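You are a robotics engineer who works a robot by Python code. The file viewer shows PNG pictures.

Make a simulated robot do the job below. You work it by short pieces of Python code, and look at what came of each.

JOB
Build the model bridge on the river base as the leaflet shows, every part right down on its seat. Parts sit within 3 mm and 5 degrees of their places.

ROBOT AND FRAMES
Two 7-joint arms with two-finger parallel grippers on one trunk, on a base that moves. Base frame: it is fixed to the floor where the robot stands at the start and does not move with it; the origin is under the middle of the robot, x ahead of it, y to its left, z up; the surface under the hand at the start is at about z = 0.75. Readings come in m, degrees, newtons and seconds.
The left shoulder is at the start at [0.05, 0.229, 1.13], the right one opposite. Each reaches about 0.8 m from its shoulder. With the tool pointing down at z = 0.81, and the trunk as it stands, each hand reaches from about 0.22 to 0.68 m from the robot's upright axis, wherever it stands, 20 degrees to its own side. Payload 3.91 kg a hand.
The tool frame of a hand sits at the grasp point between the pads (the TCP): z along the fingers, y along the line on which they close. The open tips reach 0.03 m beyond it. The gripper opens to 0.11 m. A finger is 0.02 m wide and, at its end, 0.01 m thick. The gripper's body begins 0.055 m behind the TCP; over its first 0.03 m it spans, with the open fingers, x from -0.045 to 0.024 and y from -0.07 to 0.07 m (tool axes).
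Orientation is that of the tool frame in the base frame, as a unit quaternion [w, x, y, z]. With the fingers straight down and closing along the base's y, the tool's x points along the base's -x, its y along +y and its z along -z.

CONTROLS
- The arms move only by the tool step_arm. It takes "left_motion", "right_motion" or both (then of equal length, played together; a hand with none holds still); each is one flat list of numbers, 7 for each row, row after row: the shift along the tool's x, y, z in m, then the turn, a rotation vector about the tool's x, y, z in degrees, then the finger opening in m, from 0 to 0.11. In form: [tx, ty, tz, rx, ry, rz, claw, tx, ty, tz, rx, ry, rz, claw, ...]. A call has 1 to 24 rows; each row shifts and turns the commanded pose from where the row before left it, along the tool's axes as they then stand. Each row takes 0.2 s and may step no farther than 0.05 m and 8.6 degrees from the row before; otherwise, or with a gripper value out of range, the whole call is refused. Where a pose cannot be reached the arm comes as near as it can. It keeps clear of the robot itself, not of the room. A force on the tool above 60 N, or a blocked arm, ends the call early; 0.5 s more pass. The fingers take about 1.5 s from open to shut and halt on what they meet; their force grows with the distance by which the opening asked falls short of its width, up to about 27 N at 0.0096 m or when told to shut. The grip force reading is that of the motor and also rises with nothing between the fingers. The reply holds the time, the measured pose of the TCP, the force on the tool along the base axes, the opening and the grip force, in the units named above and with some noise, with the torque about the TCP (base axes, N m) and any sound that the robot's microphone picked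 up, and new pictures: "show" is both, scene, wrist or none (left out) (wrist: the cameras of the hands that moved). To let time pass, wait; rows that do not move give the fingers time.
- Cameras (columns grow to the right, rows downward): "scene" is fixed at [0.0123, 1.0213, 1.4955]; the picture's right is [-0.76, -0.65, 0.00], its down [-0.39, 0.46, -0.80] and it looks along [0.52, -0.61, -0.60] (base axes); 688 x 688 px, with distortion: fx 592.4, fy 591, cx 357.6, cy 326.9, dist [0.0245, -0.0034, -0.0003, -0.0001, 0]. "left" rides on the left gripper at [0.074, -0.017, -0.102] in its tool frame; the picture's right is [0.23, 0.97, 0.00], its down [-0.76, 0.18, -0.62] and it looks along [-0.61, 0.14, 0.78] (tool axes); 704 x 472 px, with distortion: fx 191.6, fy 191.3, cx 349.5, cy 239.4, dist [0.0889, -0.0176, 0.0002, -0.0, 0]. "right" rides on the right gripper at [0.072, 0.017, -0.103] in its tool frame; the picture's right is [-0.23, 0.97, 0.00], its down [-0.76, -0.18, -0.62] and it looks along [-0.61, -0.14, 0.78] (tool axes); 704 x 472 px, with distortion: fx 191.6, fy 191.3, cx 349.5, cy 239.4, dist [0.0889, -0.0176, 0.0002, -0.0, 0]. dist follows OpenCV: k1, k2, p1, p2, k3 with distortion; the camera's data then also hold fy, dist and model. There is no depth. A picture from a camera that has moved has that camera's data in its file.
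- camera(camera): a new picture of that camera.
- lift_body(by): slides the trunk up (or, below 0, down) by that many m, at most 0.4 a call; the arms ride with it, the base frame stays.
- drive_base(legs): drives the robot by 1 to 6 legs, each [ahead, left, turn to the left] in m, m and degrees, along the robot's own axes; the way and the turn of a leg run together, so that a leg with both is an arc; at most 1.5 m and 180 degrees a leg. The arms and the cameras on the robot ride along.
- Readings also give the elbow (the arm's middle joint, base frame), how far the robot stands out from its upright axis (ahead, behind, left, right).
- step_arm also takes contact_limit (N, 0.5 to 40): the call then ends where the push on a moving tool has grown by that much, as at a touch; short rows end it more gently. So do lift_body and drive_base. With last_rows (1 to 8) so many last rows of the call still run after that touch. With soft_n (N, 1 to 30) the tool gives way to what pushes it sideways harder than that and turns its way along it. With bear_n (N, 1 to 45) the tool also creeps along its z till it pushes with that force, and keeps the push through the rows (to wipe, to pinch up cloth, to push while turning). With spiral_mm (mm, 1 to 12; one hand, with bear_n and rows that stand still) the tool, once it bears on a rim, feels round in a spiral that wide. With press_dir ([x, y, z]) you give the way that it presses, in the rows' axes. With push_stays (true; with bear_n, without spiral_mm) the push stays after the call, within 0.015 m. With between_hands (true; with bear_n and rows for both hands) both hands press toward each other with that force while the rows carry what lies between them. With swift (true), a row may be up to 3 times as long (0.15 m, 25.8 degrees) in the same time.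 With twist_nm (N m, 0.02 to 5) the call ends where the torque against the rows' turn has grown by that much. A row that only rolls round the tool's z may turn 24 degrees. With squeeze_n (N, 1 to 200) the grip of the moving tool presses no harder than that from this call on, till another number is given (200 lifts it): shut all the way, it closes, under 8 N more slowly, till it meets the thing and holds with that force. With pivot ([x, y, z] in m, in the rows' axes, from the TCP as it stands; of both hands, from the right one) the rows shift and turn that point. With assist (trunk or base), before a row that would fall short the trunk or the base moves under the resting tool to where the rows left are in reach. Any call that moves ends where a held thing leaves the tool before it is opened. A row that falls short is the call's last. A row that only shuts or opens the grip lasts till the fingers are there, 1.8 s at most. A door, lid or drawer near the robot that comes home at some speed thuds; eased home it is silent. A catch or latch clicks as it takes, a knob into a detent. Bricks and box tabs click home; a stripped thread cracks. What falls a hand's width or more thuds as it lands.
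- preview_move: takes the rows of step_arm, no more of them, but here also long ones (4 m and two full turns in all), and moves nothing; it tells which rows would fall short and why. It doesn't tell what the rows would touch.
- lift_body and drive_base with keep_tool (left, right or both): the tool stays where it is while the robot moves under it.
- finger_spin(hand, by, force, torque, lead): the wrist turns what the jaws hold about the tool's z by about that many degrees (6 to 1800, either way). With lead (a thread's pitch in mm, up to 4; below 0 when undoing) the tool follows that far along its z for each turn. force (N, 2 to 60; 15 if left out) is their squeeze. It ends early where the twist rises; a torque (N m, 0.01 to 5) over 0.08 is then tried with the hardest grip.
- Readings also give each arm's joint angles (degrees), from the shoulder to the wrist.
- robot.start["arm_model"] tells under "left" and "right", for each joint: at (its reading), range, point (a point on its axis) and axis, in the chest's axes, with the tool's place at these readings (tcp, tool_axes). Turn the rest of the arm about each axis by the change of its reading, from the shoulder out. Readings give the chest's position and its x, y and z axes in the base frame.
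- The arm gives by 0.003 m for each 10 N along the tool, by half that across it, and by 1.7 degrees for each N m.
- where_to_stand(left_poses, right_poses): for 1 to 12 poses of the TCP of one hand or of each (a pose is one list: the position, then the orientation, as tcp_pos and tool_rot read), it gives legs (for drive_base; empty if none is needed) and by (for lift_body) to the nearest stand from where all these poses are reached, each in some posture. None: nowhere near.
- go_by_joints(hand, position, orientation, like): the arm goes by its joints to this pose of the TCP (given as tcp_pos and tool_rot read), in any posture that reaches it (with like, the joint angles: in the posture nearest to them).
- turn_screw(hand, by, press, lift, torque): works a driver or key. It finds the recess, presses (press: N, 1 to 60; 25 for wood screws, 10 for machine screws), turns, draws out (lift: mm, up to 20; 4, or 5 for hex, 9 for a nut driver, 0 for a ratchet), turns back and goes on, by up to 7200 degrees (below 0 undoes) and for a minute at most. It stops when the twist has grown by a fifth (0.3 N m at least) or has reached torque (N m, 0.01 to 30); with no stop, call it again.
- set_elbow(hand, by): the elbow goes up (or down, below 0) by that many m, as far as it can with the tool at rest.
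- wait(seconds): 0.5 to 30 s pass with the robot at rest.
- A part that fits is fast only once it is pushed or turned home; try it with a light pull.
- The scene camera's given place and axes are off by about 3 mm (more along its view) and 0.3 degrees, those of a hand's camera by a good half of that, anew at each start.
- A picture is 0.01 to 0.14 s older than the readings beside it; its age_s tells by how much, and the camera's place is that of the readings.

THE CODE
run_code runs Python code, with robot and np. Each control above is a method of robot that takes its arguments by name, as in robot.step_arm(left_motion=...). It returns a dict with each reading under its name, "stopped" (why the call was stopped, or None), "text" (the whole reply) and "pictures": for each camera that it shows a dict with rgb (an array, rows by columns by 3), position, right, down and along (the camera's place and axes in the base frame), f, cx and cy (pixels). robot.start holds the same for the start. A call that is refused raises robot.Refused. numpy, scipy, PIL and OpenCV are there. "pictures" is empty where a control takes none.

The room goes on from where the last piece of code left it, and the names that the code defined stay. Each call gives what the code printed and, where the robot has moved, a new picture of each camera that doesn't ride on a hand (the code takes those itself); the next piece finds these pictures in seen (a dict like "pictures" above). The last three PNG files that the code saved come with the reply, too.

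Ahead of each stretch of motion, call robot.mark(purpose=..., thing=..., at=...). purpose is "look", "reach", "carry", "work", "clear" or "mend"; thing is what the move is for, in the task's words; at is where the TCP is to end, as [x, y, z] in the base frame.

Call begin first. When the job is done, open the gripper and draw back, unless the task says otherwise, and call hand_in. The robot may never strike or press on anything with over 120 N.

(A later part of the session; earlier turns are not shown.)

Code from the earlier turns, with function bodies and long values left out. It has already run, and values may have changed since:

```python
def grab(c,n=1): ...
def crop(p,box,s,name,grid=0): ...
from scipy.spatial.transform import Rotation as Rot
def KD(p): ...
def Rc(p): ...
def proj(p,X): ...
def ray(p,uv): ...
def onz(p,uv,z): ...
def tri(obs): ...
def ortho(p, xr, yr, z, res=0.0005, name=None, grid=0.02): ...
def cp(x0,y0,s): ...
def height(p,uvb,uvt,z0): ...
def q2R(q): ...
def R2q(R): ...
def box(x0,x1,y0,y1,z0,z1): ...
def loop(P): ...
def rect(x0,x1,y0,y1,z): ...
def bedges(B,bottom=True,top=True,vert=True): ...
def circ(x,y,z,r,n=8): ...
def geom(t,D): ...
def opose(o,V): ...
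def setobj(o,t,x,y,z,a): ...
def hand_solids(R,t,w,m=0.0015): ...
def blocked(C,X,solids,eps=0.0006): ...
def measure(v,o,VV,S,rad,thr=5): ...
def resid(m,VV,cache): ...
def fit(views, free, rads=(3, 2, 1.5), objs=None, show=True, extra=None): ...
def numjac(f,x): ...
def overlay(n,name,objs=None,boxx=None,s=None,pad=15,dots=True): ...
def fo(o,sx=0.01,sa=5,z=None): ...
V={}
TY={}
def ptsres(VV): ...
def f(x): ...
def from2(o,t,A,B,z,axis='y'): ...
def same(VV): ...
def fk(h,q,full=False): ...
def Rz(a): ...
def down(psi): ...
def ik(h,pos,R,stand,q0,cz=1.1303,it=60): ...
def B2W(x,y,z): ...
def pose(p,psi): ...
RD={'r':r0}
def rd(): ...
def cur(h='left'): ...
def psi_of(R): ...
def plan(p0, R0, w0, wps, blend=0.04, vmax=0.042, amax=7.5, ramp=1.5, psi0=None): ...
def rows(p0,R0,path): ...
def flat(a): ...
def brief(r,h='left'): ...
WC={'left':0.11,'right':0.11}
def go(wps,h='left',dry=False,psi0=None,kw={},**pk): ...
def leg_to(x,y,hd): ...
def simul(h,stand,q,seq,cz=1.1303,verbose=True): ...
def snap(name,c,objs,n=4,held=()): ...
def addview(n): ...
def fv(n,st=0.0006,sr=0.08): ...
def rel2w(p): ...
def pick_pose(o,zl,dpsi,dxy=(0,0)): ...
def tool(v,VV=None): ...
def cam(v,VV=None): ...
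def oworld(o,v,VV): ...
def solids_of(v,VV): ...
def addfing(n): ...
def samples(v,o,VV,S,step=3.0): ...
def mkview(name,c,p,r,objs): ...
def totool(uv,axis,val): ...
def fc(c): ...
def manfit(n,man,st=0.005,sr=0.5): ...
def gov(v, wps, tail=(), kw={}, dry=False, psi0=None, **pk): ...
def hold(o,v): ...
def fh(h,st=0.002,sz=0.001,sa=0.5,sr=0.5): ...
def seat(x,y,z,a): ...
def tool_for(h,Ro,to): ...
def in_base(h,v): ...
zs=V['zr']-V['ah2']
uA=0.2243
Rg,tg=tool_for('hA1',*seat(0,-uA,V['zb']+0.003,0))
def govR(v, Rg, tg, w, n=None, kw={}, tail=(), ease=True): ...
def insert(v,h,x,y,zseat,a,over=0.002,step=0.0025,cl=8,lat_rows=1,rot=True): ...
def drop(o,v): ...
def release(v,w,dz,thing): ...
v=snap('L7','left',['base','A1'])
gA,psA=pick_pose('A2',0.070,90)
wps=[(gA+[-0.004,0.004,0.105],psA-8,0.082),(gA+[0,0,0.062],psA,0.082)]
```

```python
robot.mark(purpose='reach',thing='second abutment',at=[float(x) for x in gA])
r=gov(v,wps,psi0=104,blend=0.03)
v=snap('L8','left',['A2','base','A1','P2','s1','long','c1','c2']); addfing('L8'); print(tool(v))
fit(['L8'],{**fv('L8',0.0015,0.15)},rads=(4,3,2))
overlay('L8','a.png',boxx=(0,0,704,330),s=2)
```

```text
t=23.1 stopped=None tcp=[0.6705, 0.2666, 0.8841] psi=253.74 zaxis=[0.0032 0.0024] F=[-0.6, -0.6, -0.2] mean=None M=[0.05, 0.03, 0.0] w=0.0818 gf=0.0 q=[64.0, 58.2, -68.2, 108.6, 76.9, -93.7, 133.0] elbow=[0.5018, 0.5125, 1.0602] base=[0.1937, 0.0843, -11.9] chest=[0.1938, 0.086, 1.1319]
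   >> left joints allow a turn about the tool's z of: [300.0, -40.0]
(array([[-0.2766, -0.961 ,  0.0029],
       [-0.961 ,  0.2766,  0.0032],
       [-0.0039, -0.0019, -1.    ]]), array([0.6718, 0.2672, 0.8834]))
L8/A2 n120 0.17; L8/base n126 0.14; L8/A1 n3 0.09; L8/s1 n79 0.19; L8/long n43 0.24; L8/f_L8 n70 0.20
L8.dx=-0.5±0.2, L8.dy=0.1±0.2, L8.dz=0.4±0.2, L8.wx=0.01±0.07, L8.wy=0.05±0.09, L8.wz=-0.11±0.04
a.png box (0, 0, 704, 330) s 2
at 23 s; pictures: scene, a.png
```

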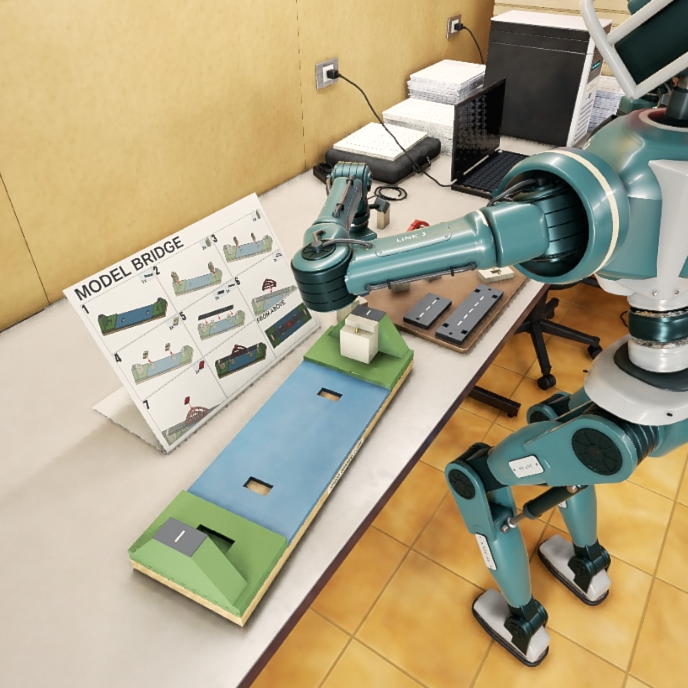

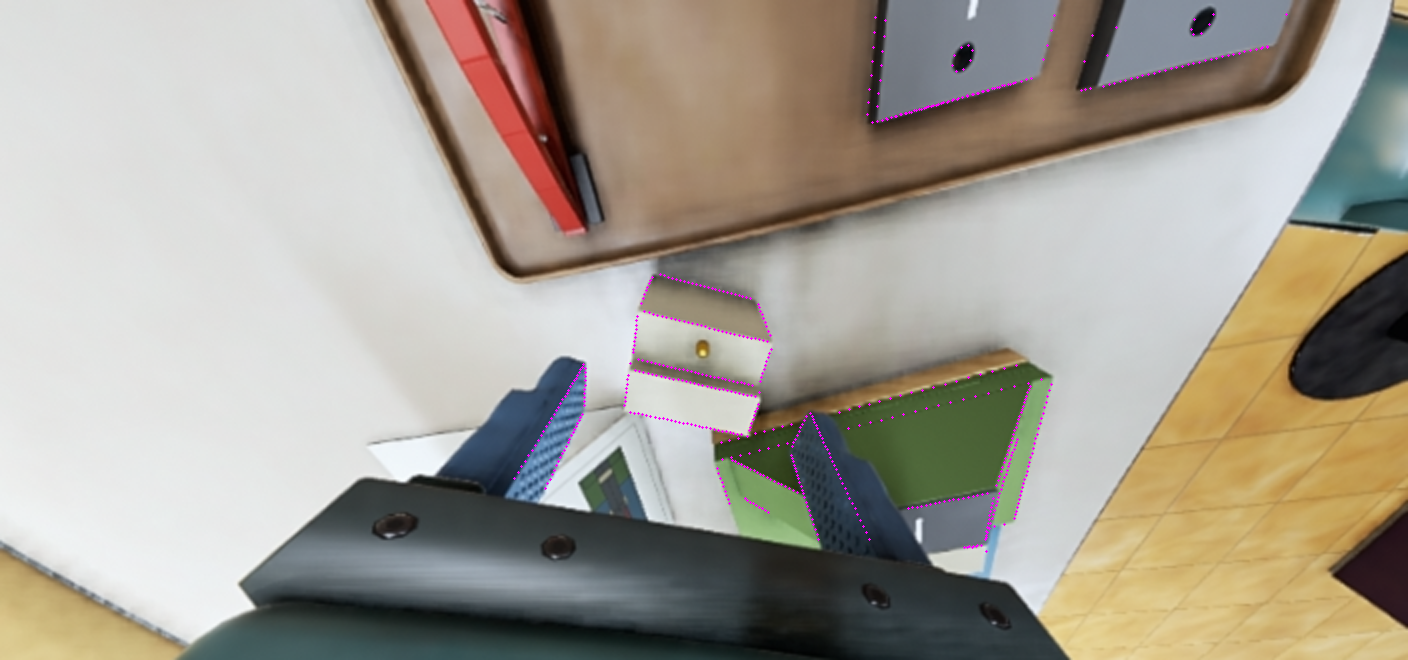

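```python
fit(['L8'],fo('A2',0.001,1),objs=['A2'],rads=(2,1.5))
gA,psA=pick_pose('A2',0.070,90); print(gA,psA)
r=gov(v,[(gA+[0,0,0.04],psA,0.078),(gA,psA,0.075)],tail=[0.04],vmax=0.03,blend=0.015)
v=snap('L9','left',['A2','base','s1','long'])
fit(['L9'],fv('L9',0.001,0.12),rads=(3,2))
h=hold('A2',v); fit(['L9'],fh(h),objs=[h],rads=(2,1.5))
overlay('L9','a.png',boxx=(200,0,704,300),s=2)
Rg,tg=tool_for(h,*seat(0,uA-0.005,V['zb']+0.03,180)); print(tg,psi_of(Rg))
p0=tool(v)[1]; ub_=Rz(V['base.a'])@np.array([0,1,0.])
wps=[(np.r_[p0[:2],0.965],254,0.04),(np.r_[(tg-0.02*ub_)[:2],0.965],psi_of(Rg),0.04),(tg,psi_of(Rg),0.04)]
pa=gov(v,wps,dry=True,blend=[0.05,0.04],ramp=3); print(np.array([np.r_[p,psi_of(R)] for p,R,w in pa]))
```

```text
L8/A2 n119 0.13
A2.x=671.5±0.2, A2.y=266.2±0.1, A2.a=164.05±0.31
[0.6715 0.2662 0.8224] 254.0515763232905
t=24.8 stopped=None tcp=[0.6703, 0.2662, 0.8218] psi=253.90 zaxis=[-0.0032 -0.0024] F=[-0.7, 1.2, -0.2] mean=None M=[-0.02, -0.05, -0.01] w=0.0575 gf=26.5 q=[58.3, 56.7, -72.0, 105.0, 71.6, -85.7, 131.8] elbow=[0.4952, 0.5094, 1.0388] base=[0.1937, 0.0843, -11.9] chest=[0.1917, 0.0849, 1.1329]
   >> left joints allow a turn about the tool's z of: [300.0, -40.0]
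L9/A2 n132 0.34; L9/base n58 0.25; L9/s1 n52 0.17; L9/long n29 0.21
L9.dx=-1.4±0.1, L9.dy=-0.5±0.1, L9.dz=0.7±0.2, L9.wx=0.17±0.07, L9.wy=0.13±0.08, L9.wz=-0.21±0.05
L9/hA2 n131 0.20
hA2.x=-1.1±0.3, hA2.y=-0.2±0.4, hA2.z=70.1±0.5, hA2.a=90.10±0.33, hA2.r=179.54±0.25, hA2.p=-0.16±0.35
a.png box (200, 0, 704, 300) s 2
[0.4574 0.7957 0.894 ] 284.2632251170981
21 rows; every row is in reach
[[  0.6713   0.2656   0.8298 253.831 ]
 [  0.6713   0.2656   0.8503 253.8566]
 [  0.6713   0.2656   0.8845 253.8994]
 [  0.671    0.2662   0.9255 253.9856]
 [  0.6632   0.2854   0.959  255.1643]
 [  0.648    0.3225   0.965  257.3714]
 [  0.6325   0.3605   0.965  259.6217]
 [  0.6169   0.3985   0.965  261.8721]
 [  0.6014   0.4364   0.965  264.1224]
 [  0.5858   0.4744   0.965  266.3728]
 [  0.5703   0.5124   0.965  268.6232]
 [  0.5548   0.5503   0.965  270.8735]
 [  0.5392   0.5883   0.965  273.1239]
 [  0.5237   0.6263   0.965  275.3743]
 [  0.5081   0.6643   0.965  277.6246]
 [  0.4926   0.7022   0.965  279.875 ]
 [  0.477    0.7402   0.965  282.125 ]
 [  0.4634   0.775    0.951  283.9596]
 [  0.4592   0.7885   0.9203 284.2632]
 [  0.4578   0.7939   0.9005 284.2632]
 [  0.4574   0.7957   0.894  284.2632]]
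at 25 s; pictures: scene, a.png
```

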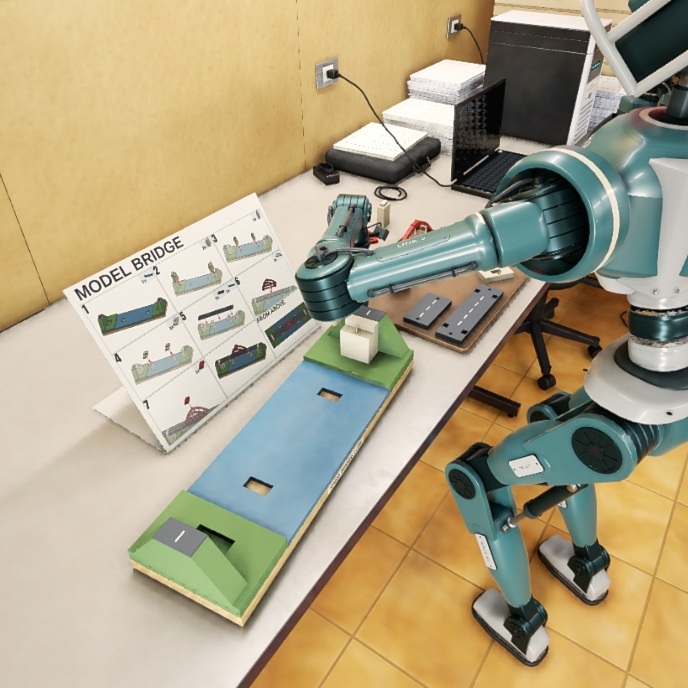

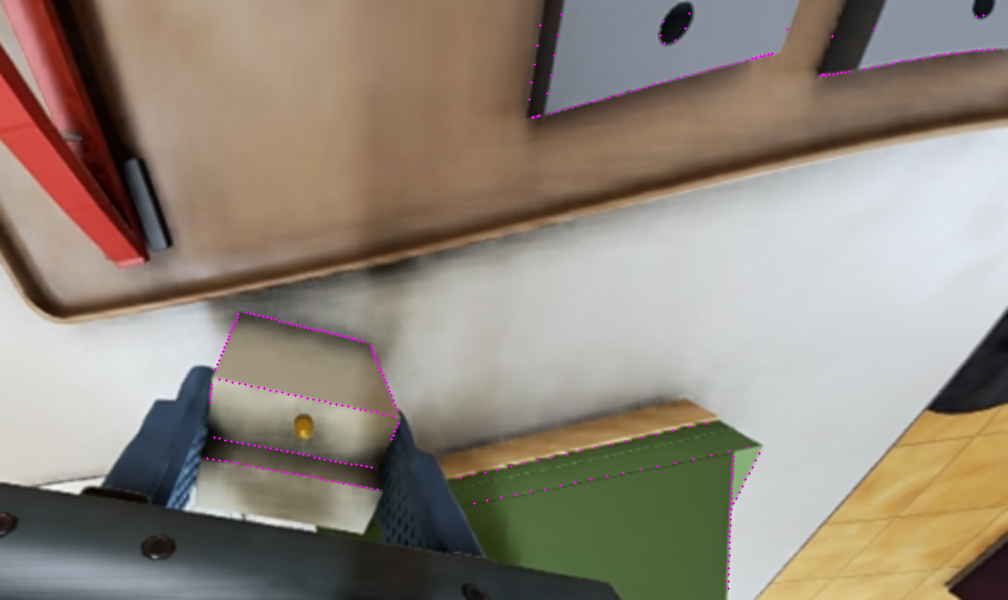

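```python
Rs,ts=tool_for(h,*seat(0,uA,zs,180))
robot.mark(purpose='carry',thing='second abutment',at=[float(x) for x in ts])
r=gov(v,wps,blend=[0.05,0.04],ramp=3)
v=snap('L10','left',['base'],held=['hA2']); print(tool(v),tg)
fit(['L10'],{**fv('L10',0.0015,0.15),**fh('hA2')},rads=(4,3,2,1.5))
print(in_base('hA2',v),'target',uA*1000)
overlay('L10','a.png',boxx=(200,0,560,300),s=3)
```

```text
t=29.4 stopped=None tcp=[0.4579, 0.7973, 0.8916] psi=283.97 zaxis=[-0.0044  0.0009] F=[-0.1, 0.2, -0.4] mean=None M=[-0.01, 0.03, 0.01] w=0.0574 gf=26.6 q=[71.6, 114.8, -95.3, 68.0, 105.8, -72.9, 66.1] elbow=[0.2448, 0.6048, 1.1673] base=[0.1937, 0.0843, -11.9] chest=[0.1924, 0.0847, 1.1325]
   >> left joints allow a turn about the tool's z of: [240.0, -110.0]
(array([[ 0.2415, -0.9704, -0.002 ],
       [-0.9704, -0.2415,  0.0009],
       [-0.0014,  0.0017, -1.    ]]), array([0.4575, 0.7967, 0.8933])) [0.4574 0.7957 0.894 ]
L10/base n182 0.20; L10/hA2 n124 0.17
L10.dx=0.9±0.3, L10.dy=-1.5±0.3, L10.dz=-0.4±0.3, L10.wx=-0.02±0.14, L10.wy=-0.00±0.14, L10.wz=0.13±0.07, hA2.x=-1.1±0.2, hA2.y=-0.2±0.3, hA2.z=70.0±0.4, hA2.a=90.13±0.31, hA2.r=179.32±0.21, hA2.p=-0.06±0.29
(array([  0.88, 219.22,  70.99]), array([ -0.74,  -0.04, 179.81])) target 224.3
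a.png box (200, 0, 560, 300) s 3
at 29 s; pictures: scene, a.png
```

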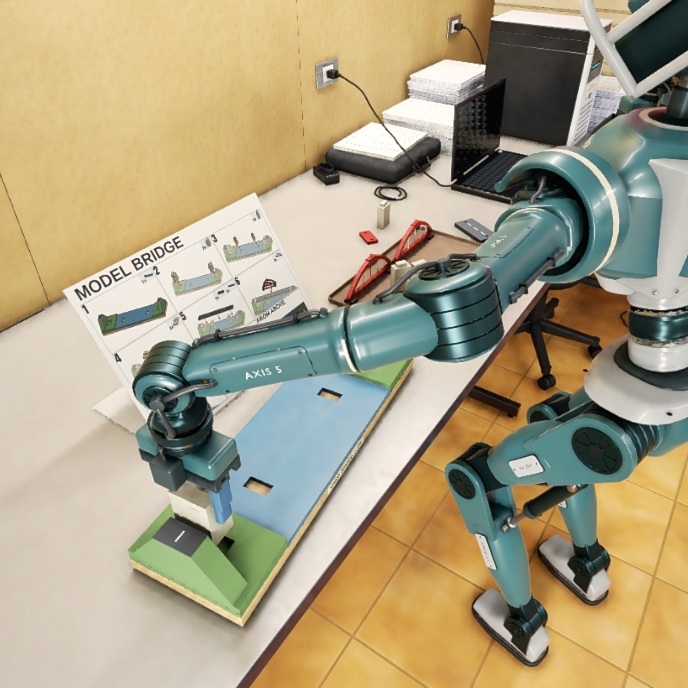

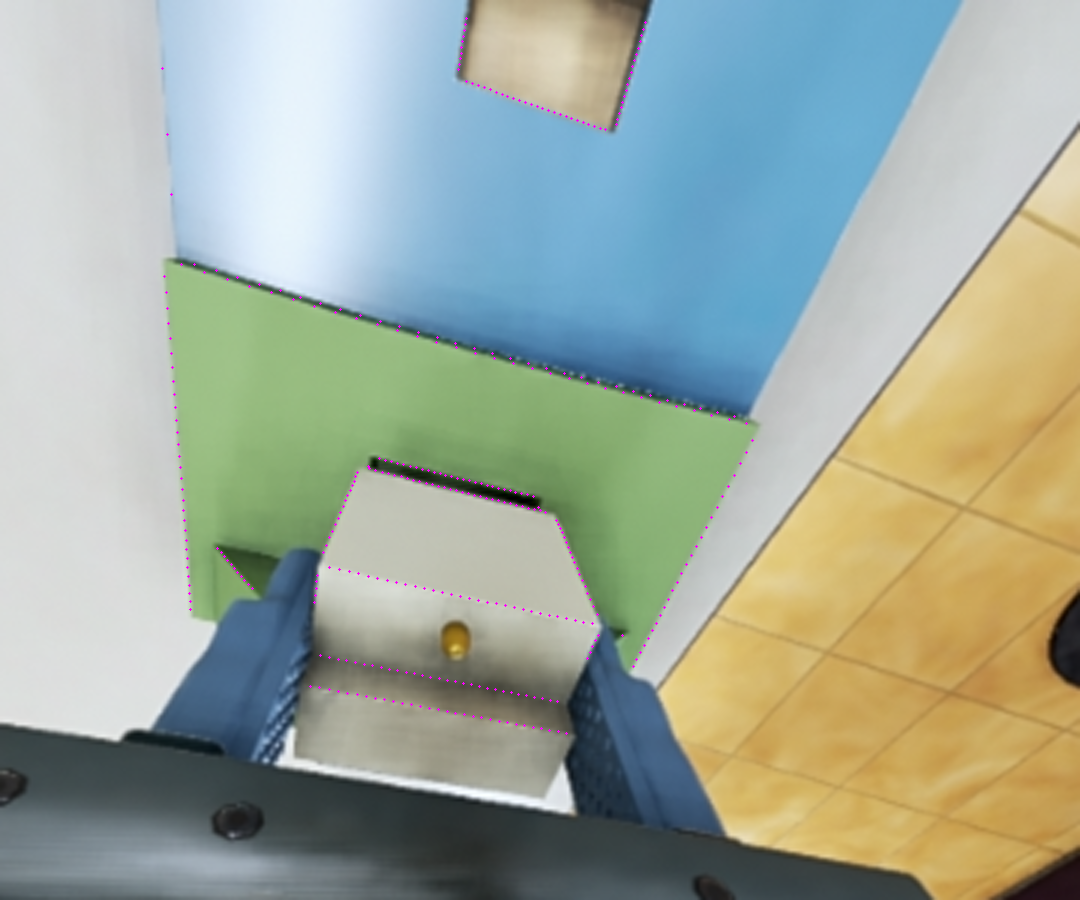

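```python
Rg,tg=tool_for('hA2',*seat(0,uA,V['zb']+0.003,180))
r=govR(v,Rg,tg,0.04,kw=dict(contact_limit=6))
v=snap('L11','left',['base'],held=['hA2'])
fit(['L11'],{**fv('L11',0.0015,0.12),**fh('hA2',0.0005,0.0005,0.3,0.3)},rads=(3,2,1.5))
print(in_base('hA2',v),'target',uA*1000,V['zb'])
overlay('L11','a.png',boxx=(300,135,410,230),s=10,dots=False)
```

```text
t=30.9 stopped=None tcp=[0.455, 0.803, 0.8665] psi=284.38 zaxis=[ 0.0074 -0.0133] F=[0.4, 0.4, -0.6] mean=None M=[0.01, 0.04, -0.02] w=0.0574 gf=26.3 q=[73.6, 112.7, -101.5, 64.4, 109.1, -69.4, 63.6] elbow=[0.2503, 0.6063, 1.1547] base=[0.1937, 0.0843, -11.9] chest=[0.1923, 0.0848, 1.1325]
   >> left joints allow a turn about the tool's z of: [230.0, -110.0]
L11/base n172 0.29; L11/hA2 n118 0.20
L11.dx=-0.6±0.2, L11.dy=-1.4±0.2, L11.dz=-1.0±0.2, L11.wx=-0.04±0.11, L11.wy=0.01±0.11, L11.wz=0.12±0.07, hA2.x=-1.3±0.2, hA2.y=-0.1±0.2, hA2.z=69.8±0.3, hA2.a=90.12±0.23, hA2.r=179.12±0.17, hA2.p=-0.04±0.22
(array([  0.47, 224.  ,  45.12]), array([   0.1 ,    0.23, -179.59])) target 224.3 0.04184993135247485
a.png box (300, 135, 410, 230) s 10
at 31 s; pictures: scene, a.png
```

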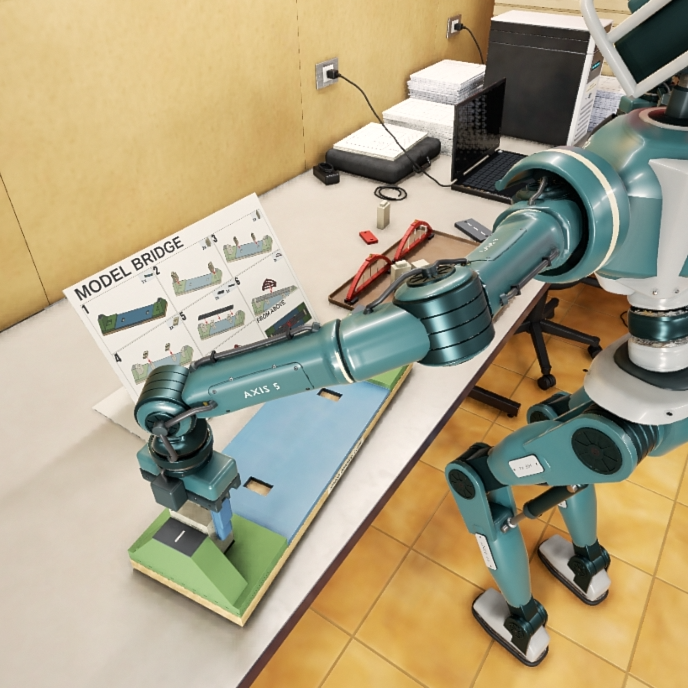

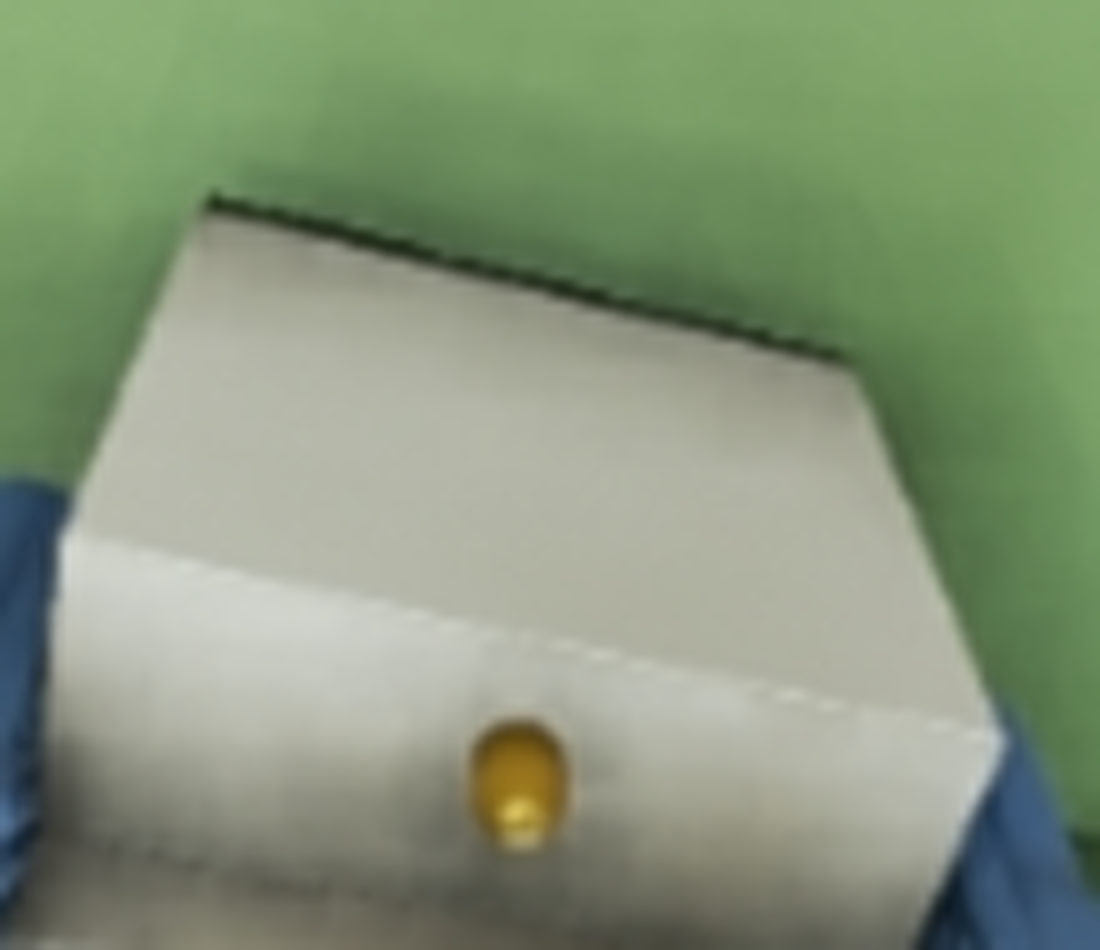

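```python
r=insert(v,'hA2',0,uA,zs,180,rot=False)
v=snap('L12','left',['base'],held=['hA2'])
fit(['L12'],{**fv('L12',0.0015,0.12),**fh('hA2',0.0005,0.0005,0.3,0.3)},rads=(3,2,1.5))
print(in_base('hA2',v),'target',uA*1000,zs)
overlay('L12','a.png',boxx=(230,70,480,290),dots=False)
```

```text
t=32.9 stopped=None tcp=[0.4551, 0.802, 0.8517] psi=284.54 zaxis=[ 0.0042 -0.0109] F=[0.4, -0.3, 3.9] mean=[0.06, -0.03, 3.86] M=[0.04, 0.13, 0.03] w=0.0574 gf=27.1 q=[74.3, 111.5, -104.8, 63.4, 110.3, -67.2, 63.1] elbow=[0.2589, 0.6078, 1.1508] base=[0.1937, 0.0843, -11.9] chest=[0.1922, 0.0842, 1.1326]
   >> left joints allow a turn about the tool's z of: [230.0, -110.0]
L12/base n166 0.21; L12/hA2 n98 0.16
L12.dx=-1.2±0.2, L12.dy=-0.7±0.2, L12.dz=-0.1±0.2, L12.wx=-0.04±0.11, L12.wy=0.02±0.11, L12.wz=0.12±0.07, hA2.x=-1.2±0.3, hA2.y=-0.1±0.2, hA2.z=69.8±0.3, hA2.a=90.12±0.25, hA2.r=179.13±0.24, hA2.p=-0.04±0.23
(array([ -0.06, 224.44,  30.94]), array([  -0.12,    0.07, -179.59])) target 224.3 0.030951829090819227
a.png box (230, 70, 480, 290) s 4
at 33 s; pictures: scene, a.png
```

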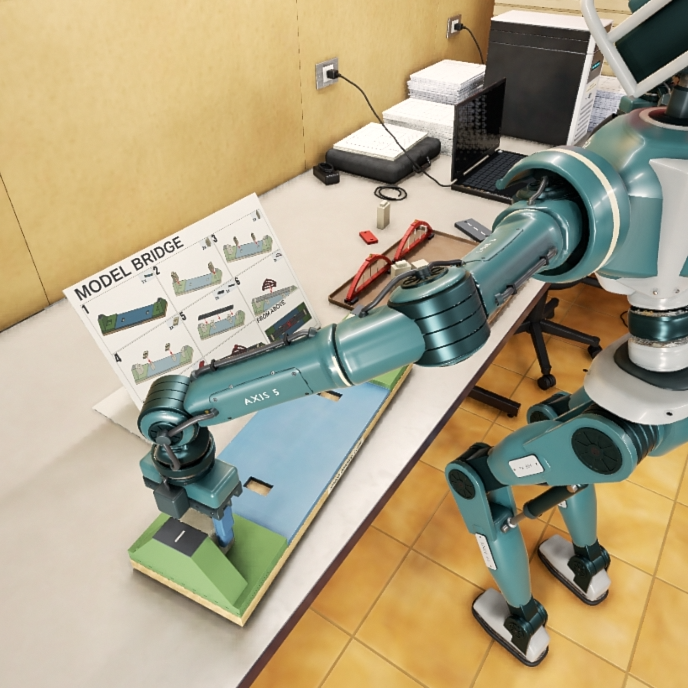

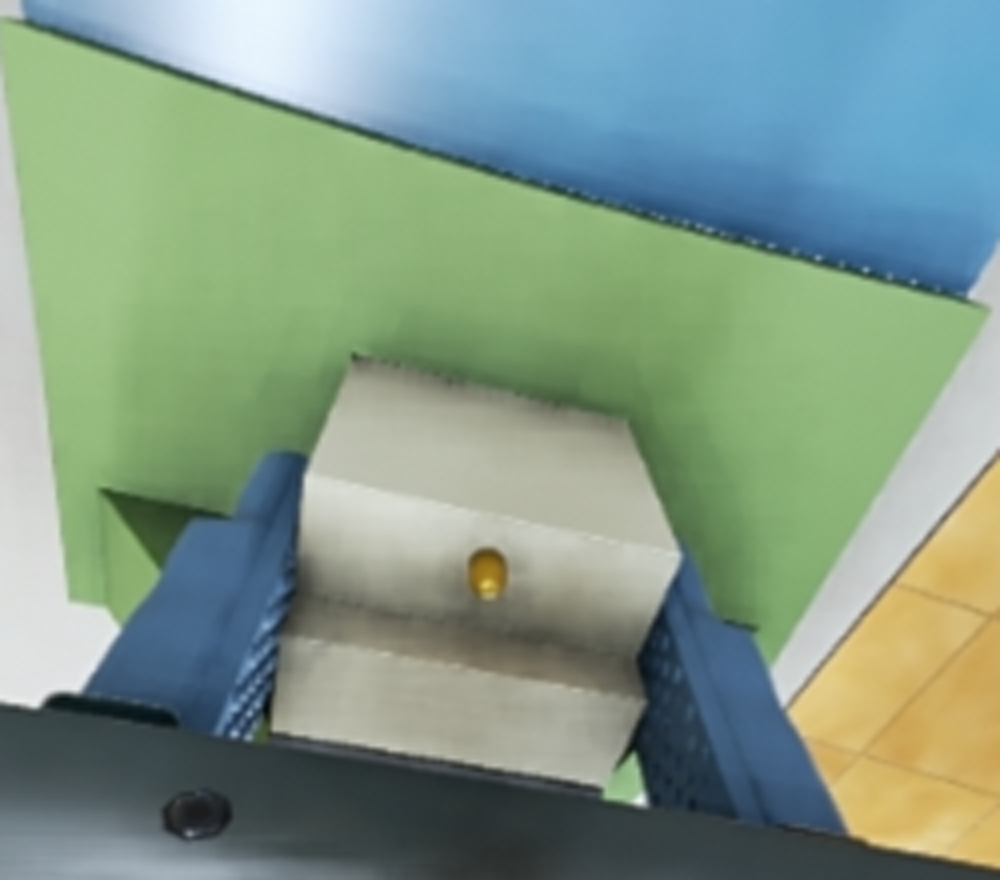

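```python
drop('A2',v)
r=release(v,0.078,0.068,'second abutment')
v=snap('L13','left',['base','A2'])
fit(['L13'],{**fv('L13',0.0015,0.12),**fo('A2',0.001,0.5,0.001)},rads=(3,2,1.5)); print(in_base('A2',v))
V['P2.a']+=180
gA,psA=pick_pose('P2',0.058,90); print(gA,psA)
wps=[(gA+[-0.006,0.02,0.115],psA+5,0.062),(gA+[0,0,0.062],psA,0.062)]
pa=gov(v,wps,dry=True,psi0=284,blend=0.04)
overlay('L13','a.png',boxx=(230,70,480,290),dots=False)
```

```text
t=34.9 stopped=None tcp=[0.455, 0.8031, 0.9171] psi=284.54 zaxis=[ 0.0027 -0.0096] F=[0.8, -1.1, -0.5] mean=None M=[0.0, -0.02, -0.02] w=0.0775 gf=0.1 q=[70.2, 115.6, -90.5, 66.3, 106.2, -77.0, 65.0] elbow=[0.2412, 0.6025, 1.1709] base=[0.1937, 0.0843, -11.9] chest=[0.1923, 0.0846, 1.1325]
   >> left joints allow a turn about the tool's z of: [230.0, -110.0]
L13/base n242 0.22; L13/A2 n110 0.13
L13.dx=-0.6±0.3, L13.dy=-1.8±0.3, L13.dz=-0.1±0.2, L13.wx=-0.10±0.11, L13.wy=0.02±0.11, L13.wz=0.12±0.07, A2.x=456.1±0.2, A2.y=800.8±0.3, A2.a=-165.31±0.30, A2.z=782.9±0.6
(array([ -0.05, 224.04,  30.94]), array([   0.  ,    0.  , -179.48]))
[0.6749 0.0959 0.8143] 153.3888032219424
20 rows; every row is in reach
a.png box (230, 70, 480, 290) s 4
at 35 s; pictures: scene, a.png
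```

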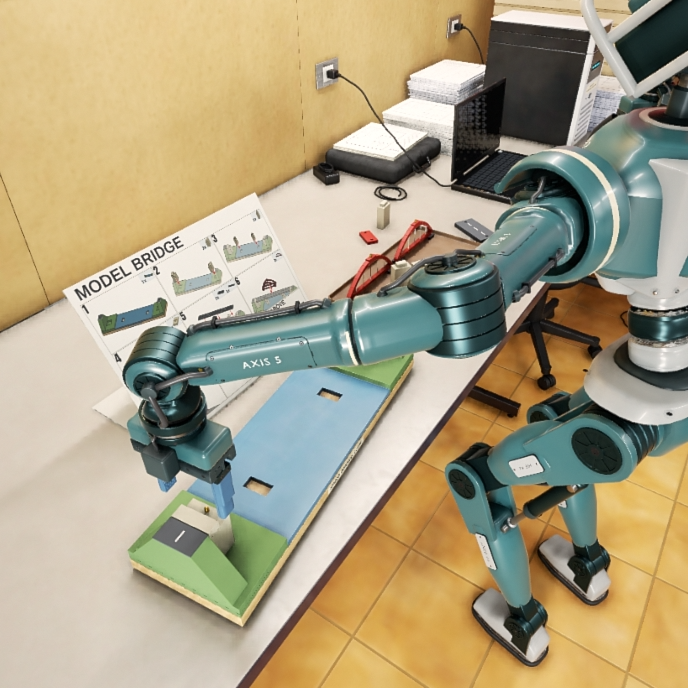

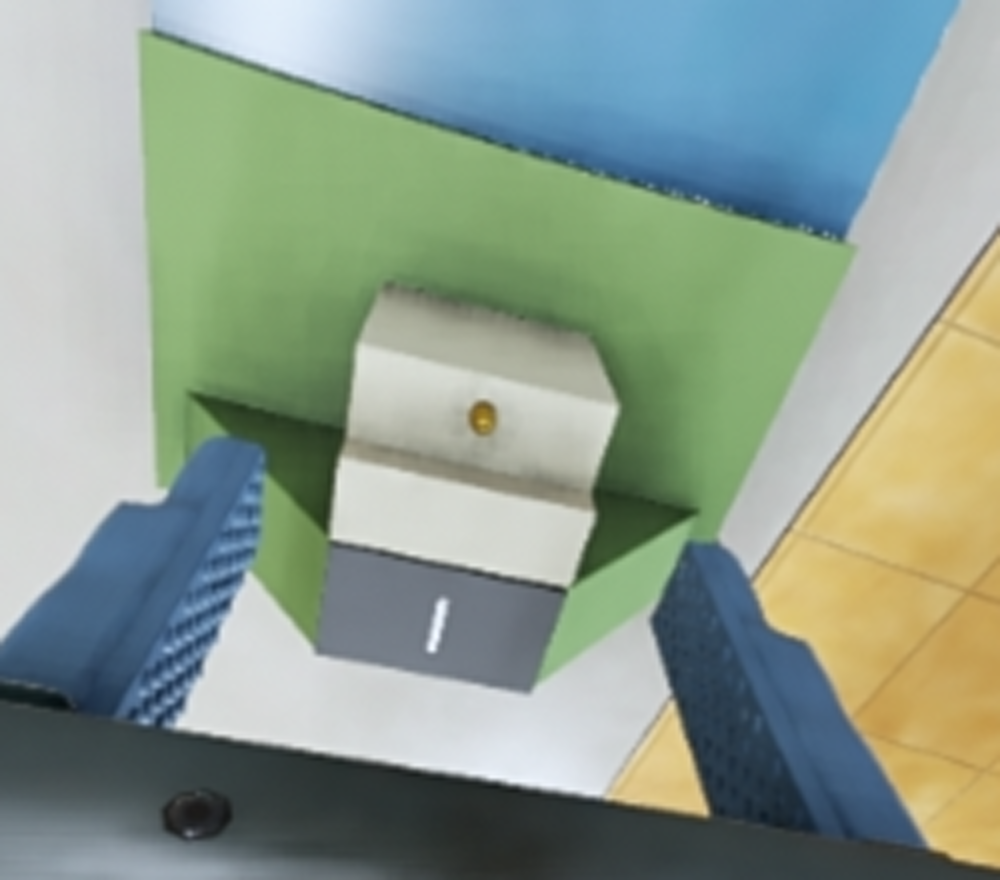

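```python
robot.mark(purpose='reach',thing='first pier',at=[float(x) for x in gA])
r=gov(v,wps,psi0=284,blend=0.04)
v=snap('L14','left',['P2','base','s1','long','c1','c2','s2','P1','br']); print(tool(v))
fit(['L14'],{**fv('L14',0.0015,0.15)},rads=(4,3,2))
fit(['L14'],fo('P2',0.001,1),objs=['P2'],rads=(2,1.5))
overlay('L14','a.png',boxx=(0,0,704,330),s=2); overlay('L14','b.png',objs=['P2'])
```

```text
t=39.3 stopped=None tcp=[0.6685, 0.0938, 0.8771] psi=152.82 zaxis=[-0.0024 -0.0015] F=[0.7, 0.3, 0.5] mean=None M=[0.01, 0.01, 0.01] w=0.0618 gf=0.0 q=[73.8, 30.4, -80.3, 96.2, 76.5, -92.7, 48.8] elbow=[0.5773, 0.3816, 1.0563] base=[0.1937, 0.0843, -11.9] chest=[0.1925, 0.0851, 1.1321]
   >> left joints allow a turn about the tool's z of: [220.0, -130.0]
(array([[-0.8899,  0.4561, -0.0018],
       [ 0.4561,  0.8899, -0.0008],
       [ 0.0012, -0.0016, -1.    ]]), array([0.6706, 0.0952, 0.8775]))
L14/P2 n68 0.45; L14/base n23 0.21; L14/s1 n103 0.20; L14/long n23 0.31; L14/c1 n66 0.23; L14/c2 n173 0.24; L14/s2 n51 0.10
L14.dx=-1.1±0.2, L14.dy=-0.0±0.2, L14.dz=0.4±0.1, L14.wx=-0.04±0.03, L14.wy=0.05±0.08, L14.wz=0.10±0.02
L14/P2 n66 0.32
P2.x=675.5±0.3, P2.y=95.9±0.3, P2.a=63.43±0.84
a.png box (0, 0, 704, 330) s 2
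b.png box (312, 143, 389, 223) s 10
at 39 s; pictures: scene, a.png, b.png
```

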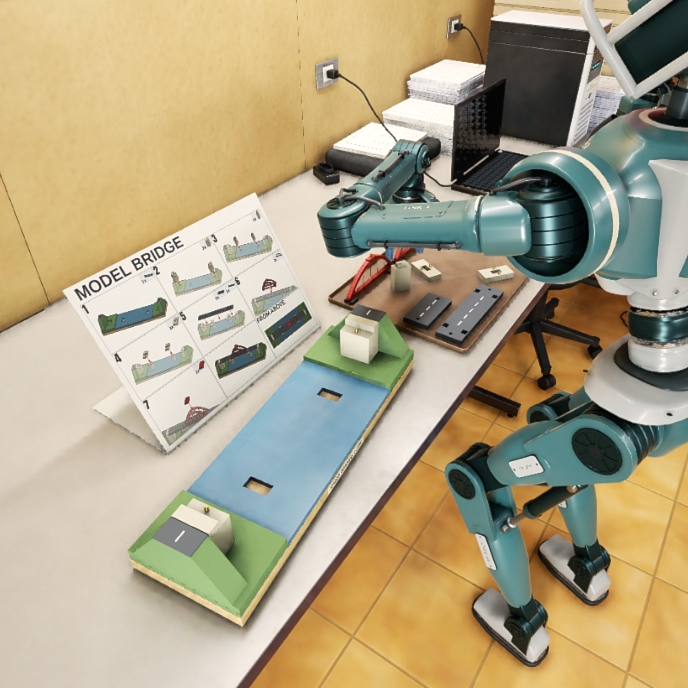

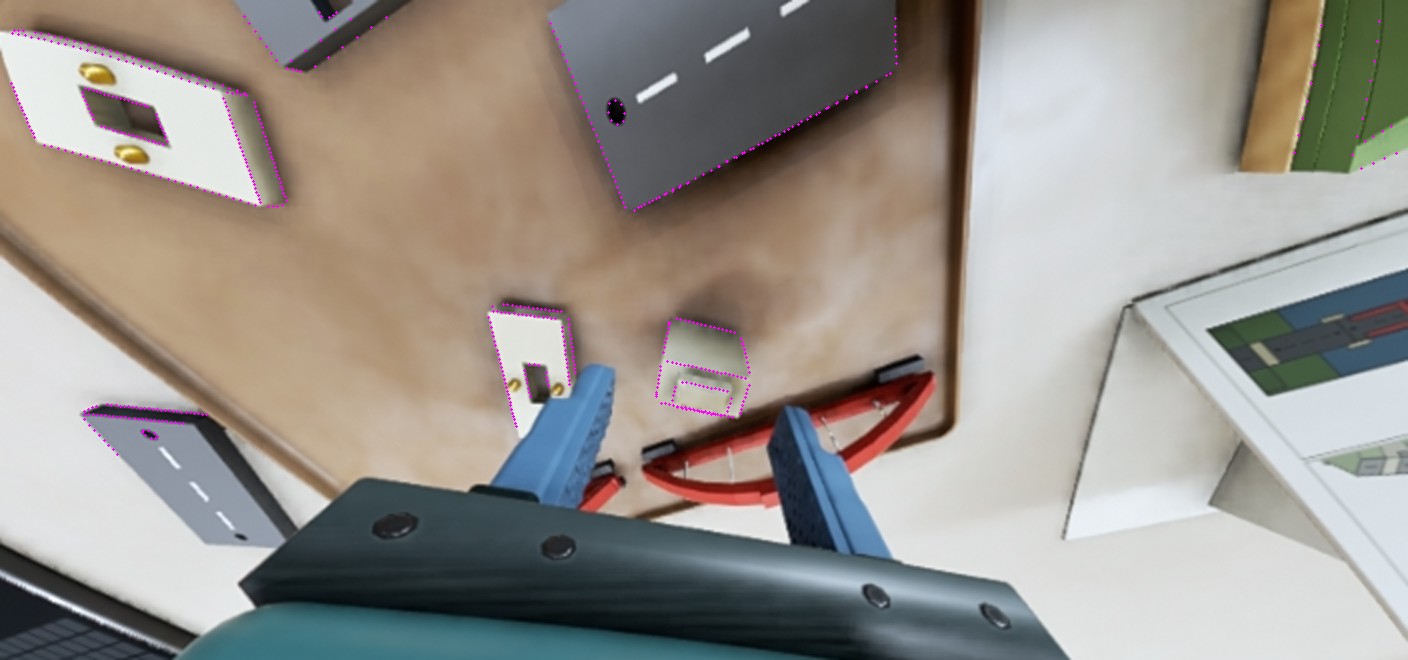

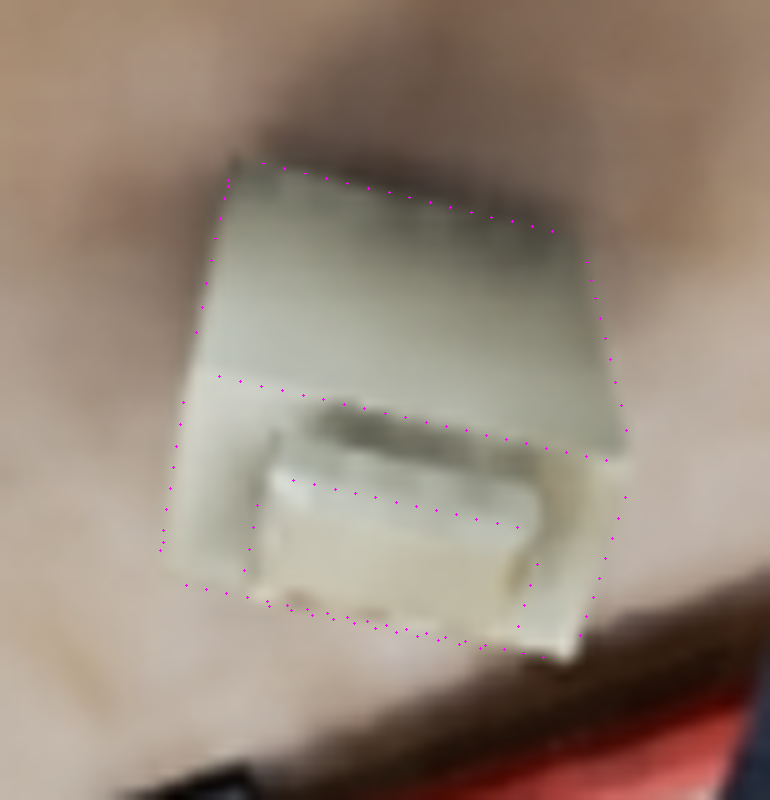

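```python
src=r'''
RC={'R':None}
def send(rw,kw={}):
    for i in range(0,len(rw),24):
        r=robot.step_arm(left_motion=flat(rw[i:i+24]),**kw); RD['r']=r
        if r['stopped']: break
        for x in rw[i:i+24]: RC['R']=RC['R']@Rot.from_rotvec(x[3:6],degrees=True).as_matrix()
        WC['left']=float(rw[i:i+24][-1][6])
    brief(r); print('   cmd psi %.2f'%psi_of(RC['R']),np.round(RC['R'][:2,2],4)); return r
def here(v): return tool(v)[1] if v is not None else cur()[0]
def move(v,wps,tail=(),kw={},dry=False,psi0=None,Rend=None,**pk):
    p0=here(v); R0=RC['R']
    pa=plan(p0,R0,WC['left'],wps,psi0=psi0 if psi0 is not None else wps[0][1],**pk)
    if Rend is not None:
        rv=Rot.from_matrix(Rend@pa[-1][1].T).as_rotvec(); n=len(pa)
        pa=[(p,Rot.from_rotvec(rv*(i+1)/n).as_matrix()@R,w) for i,(p,R,w) in enumerate(pa)]
    rw=rows(p0,R0,pa)
    for w in tail: rw=np.r_[rw,[[0,0,0,0,0,0,w]]]
    if dry:
        rw2=rows(p0,R0,[pa[int(round(i))] for i in np.linspace(0,len(pa)-1,24)]) if len(rw)>24 else rw
        print(len(rw),'rows;',robot.preview_move(left_motion=flat(rw2))['text']); return pa
    return send(rw,kw)
def target(v,h,x,y,z,a,ref=(0,0,0),rot_thr=0.45):
    # shift (and turn, if the error is large) that puts the held part's point ref at its place on the base
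    R0,p0=tool(v); Rh,th=opose(h,V); Ro,to=seat(x,y,z,a); Rg=Ro@Rh.T
    rv=Rot.from_matrix(Rg@R0.T).as_rotvec(degrees=True); rv=np.where(np.abs(rv)>rot_thr,rv*0.8,0)
    dR=Rot.from_rotvec(rv,degrees=True).as_matrix(); ref=np.array(ref,float)
    tg=to+Ro@ref-dR@R0@(Rh@ref+th)
    return p0,tg,np.radians(rv)
def lineup(v,h,x,y,z,a,cl=6,**k):
    p0,tg,rv=target(v,h,x,y,z,a,**k); n=int(np.ceil(np.linalg.norm(tg-p0)/0.012))+1; f=np.sin(np.arange(1,n+1)/n*np.pi/2)
    pa=[(p0+(tg-p0)*s,Rot.from_rotvec(rv*s).as_matrix()@RC['R'],WC['left']) for s in f]
    print('shift',np.round((tg-p0)*1000,1),'turn',np.round(np.degrees(rv),2))
    return send(rows(p0,RC['R'],pa),dict(contact_limit=cl))
def insert(v,h,x,y,zseat,a,over=0.002,step=0.0025,cl=8,**k):
    p0,tg,rv=target(v,h,x,y,zseat-over,a,**k); dz=tg[2]-p0[2]; n=int(np.ceil(abs(dz)/step+0.5)); pa=[]
    print('shift',np.round((tg-p0)*1000,1),'turn',np.round(np.degrees(rv),2))
    for i in range(1,n+1):
        p=tg.copy(); p[2]=p0[2]+dz*(i-0.5)/(n-0.5); pa.append((p,Rot.from_rotvec(rv).as_matrix()@RC['R'],WC['left']))
    return send(rows(p0,RC['R'],pa+[pa[-1]]*2),dict(contact_limit=cl))
def release(v,w,dz,thing):
    p0=here(v); robot.mark(purpose='clear',thing=thing,at=[float(x) for x in p0+[0,0,dz]])
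    n=int(np.ceil(dz/0.03))+1; f=(1-np.cos(np.arange(1,n+1)/n*np.pi))/2; R0=RC['R']
    return send(rows(p0,R0,[(p0,R0,w)]+[(p0+np.array([0,0,dz*s]),R0,w) for s in f]))
def mark(pu,thing,at): robot.mark(purpose=pu,thing=thing,at=[round(float(x),4) for x in at])
'''
open('lib6.py','w').write(src); exec(src)
RC['R']=tool(v)[0].copy()
gA,psA=pick_pose('P2',0.058,90); print(gA,psA)
r=move(v,[(gA+[0,0,0.045],psA,0.058),(gA,psA,0.056)],tail=[0.02],vmax=0.03,blend=0.012)
v=snap('L15','left',['P2','s1','long','c1','c2','s2'])
fit(['L15'],fv('L15',0.001,0.12),rads=(3,2))
h=hold('P2',v); fit(['L15'],fh(h),objs=[h],rads=(2,1.5))
overlay('L15','a.png',boxx=(0,0,704,330),s=2); overlay('L15','b.png',objs=[h],pad=25)
```

```text
[0.6755 0.0959 0.8143] 153.4334950762174
t=41.1 stopped=None tcp=[0.6746, 0.0955, 0.8133] psi=153.29 zaxis=[0.0057 0.0069] F=[-0.9, -0.3, 0.3] mean=None M=[0.01, -0.01, 0.02] w=0.0396 gf=26.6 q=[68.0, 29.0, -83.2, 91.2, 70.5, -86.6, 46.7] elbow=[0.5697, 0.3752, 1.0292] base=[0.1937, 0.0843, -11.9] chest=[0.1924, 0.0851, 1.132]
   >> left joints allow a turn about the tool's z of: [220.0, -130.0]
   cmd psi 153.43 [0. 0.]
L15/P2 n76 0.37; L15/s1 n82 0.28; L15/c1 n105 0.26; L15/c2 n48 0.09; L15/s2 n14 0.82
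L15.dx=-1.6±0.1, L15.dy=-0.5±0.2, L15.dz=-0.0±0.3, L15.wx=-0.05±0.05, L15.wy=-0.01±0.08, L15.wz=-0.08±0.04
L15/hP2 n75 0.20
hP2.x=-0.3±0.5, hP2.y=-0.2±0.4, hP2.z=57.7±0.7, hP2.a=90.03±0.40, hP2.r=180.01±0.31, hP2.p=-0.32±0.34
a.png box (0, 0, 704, 330) s 2
b.png box (292, 149, 404, 275) s 7
at 41 s; pictures: scene, a.png, b.png
```

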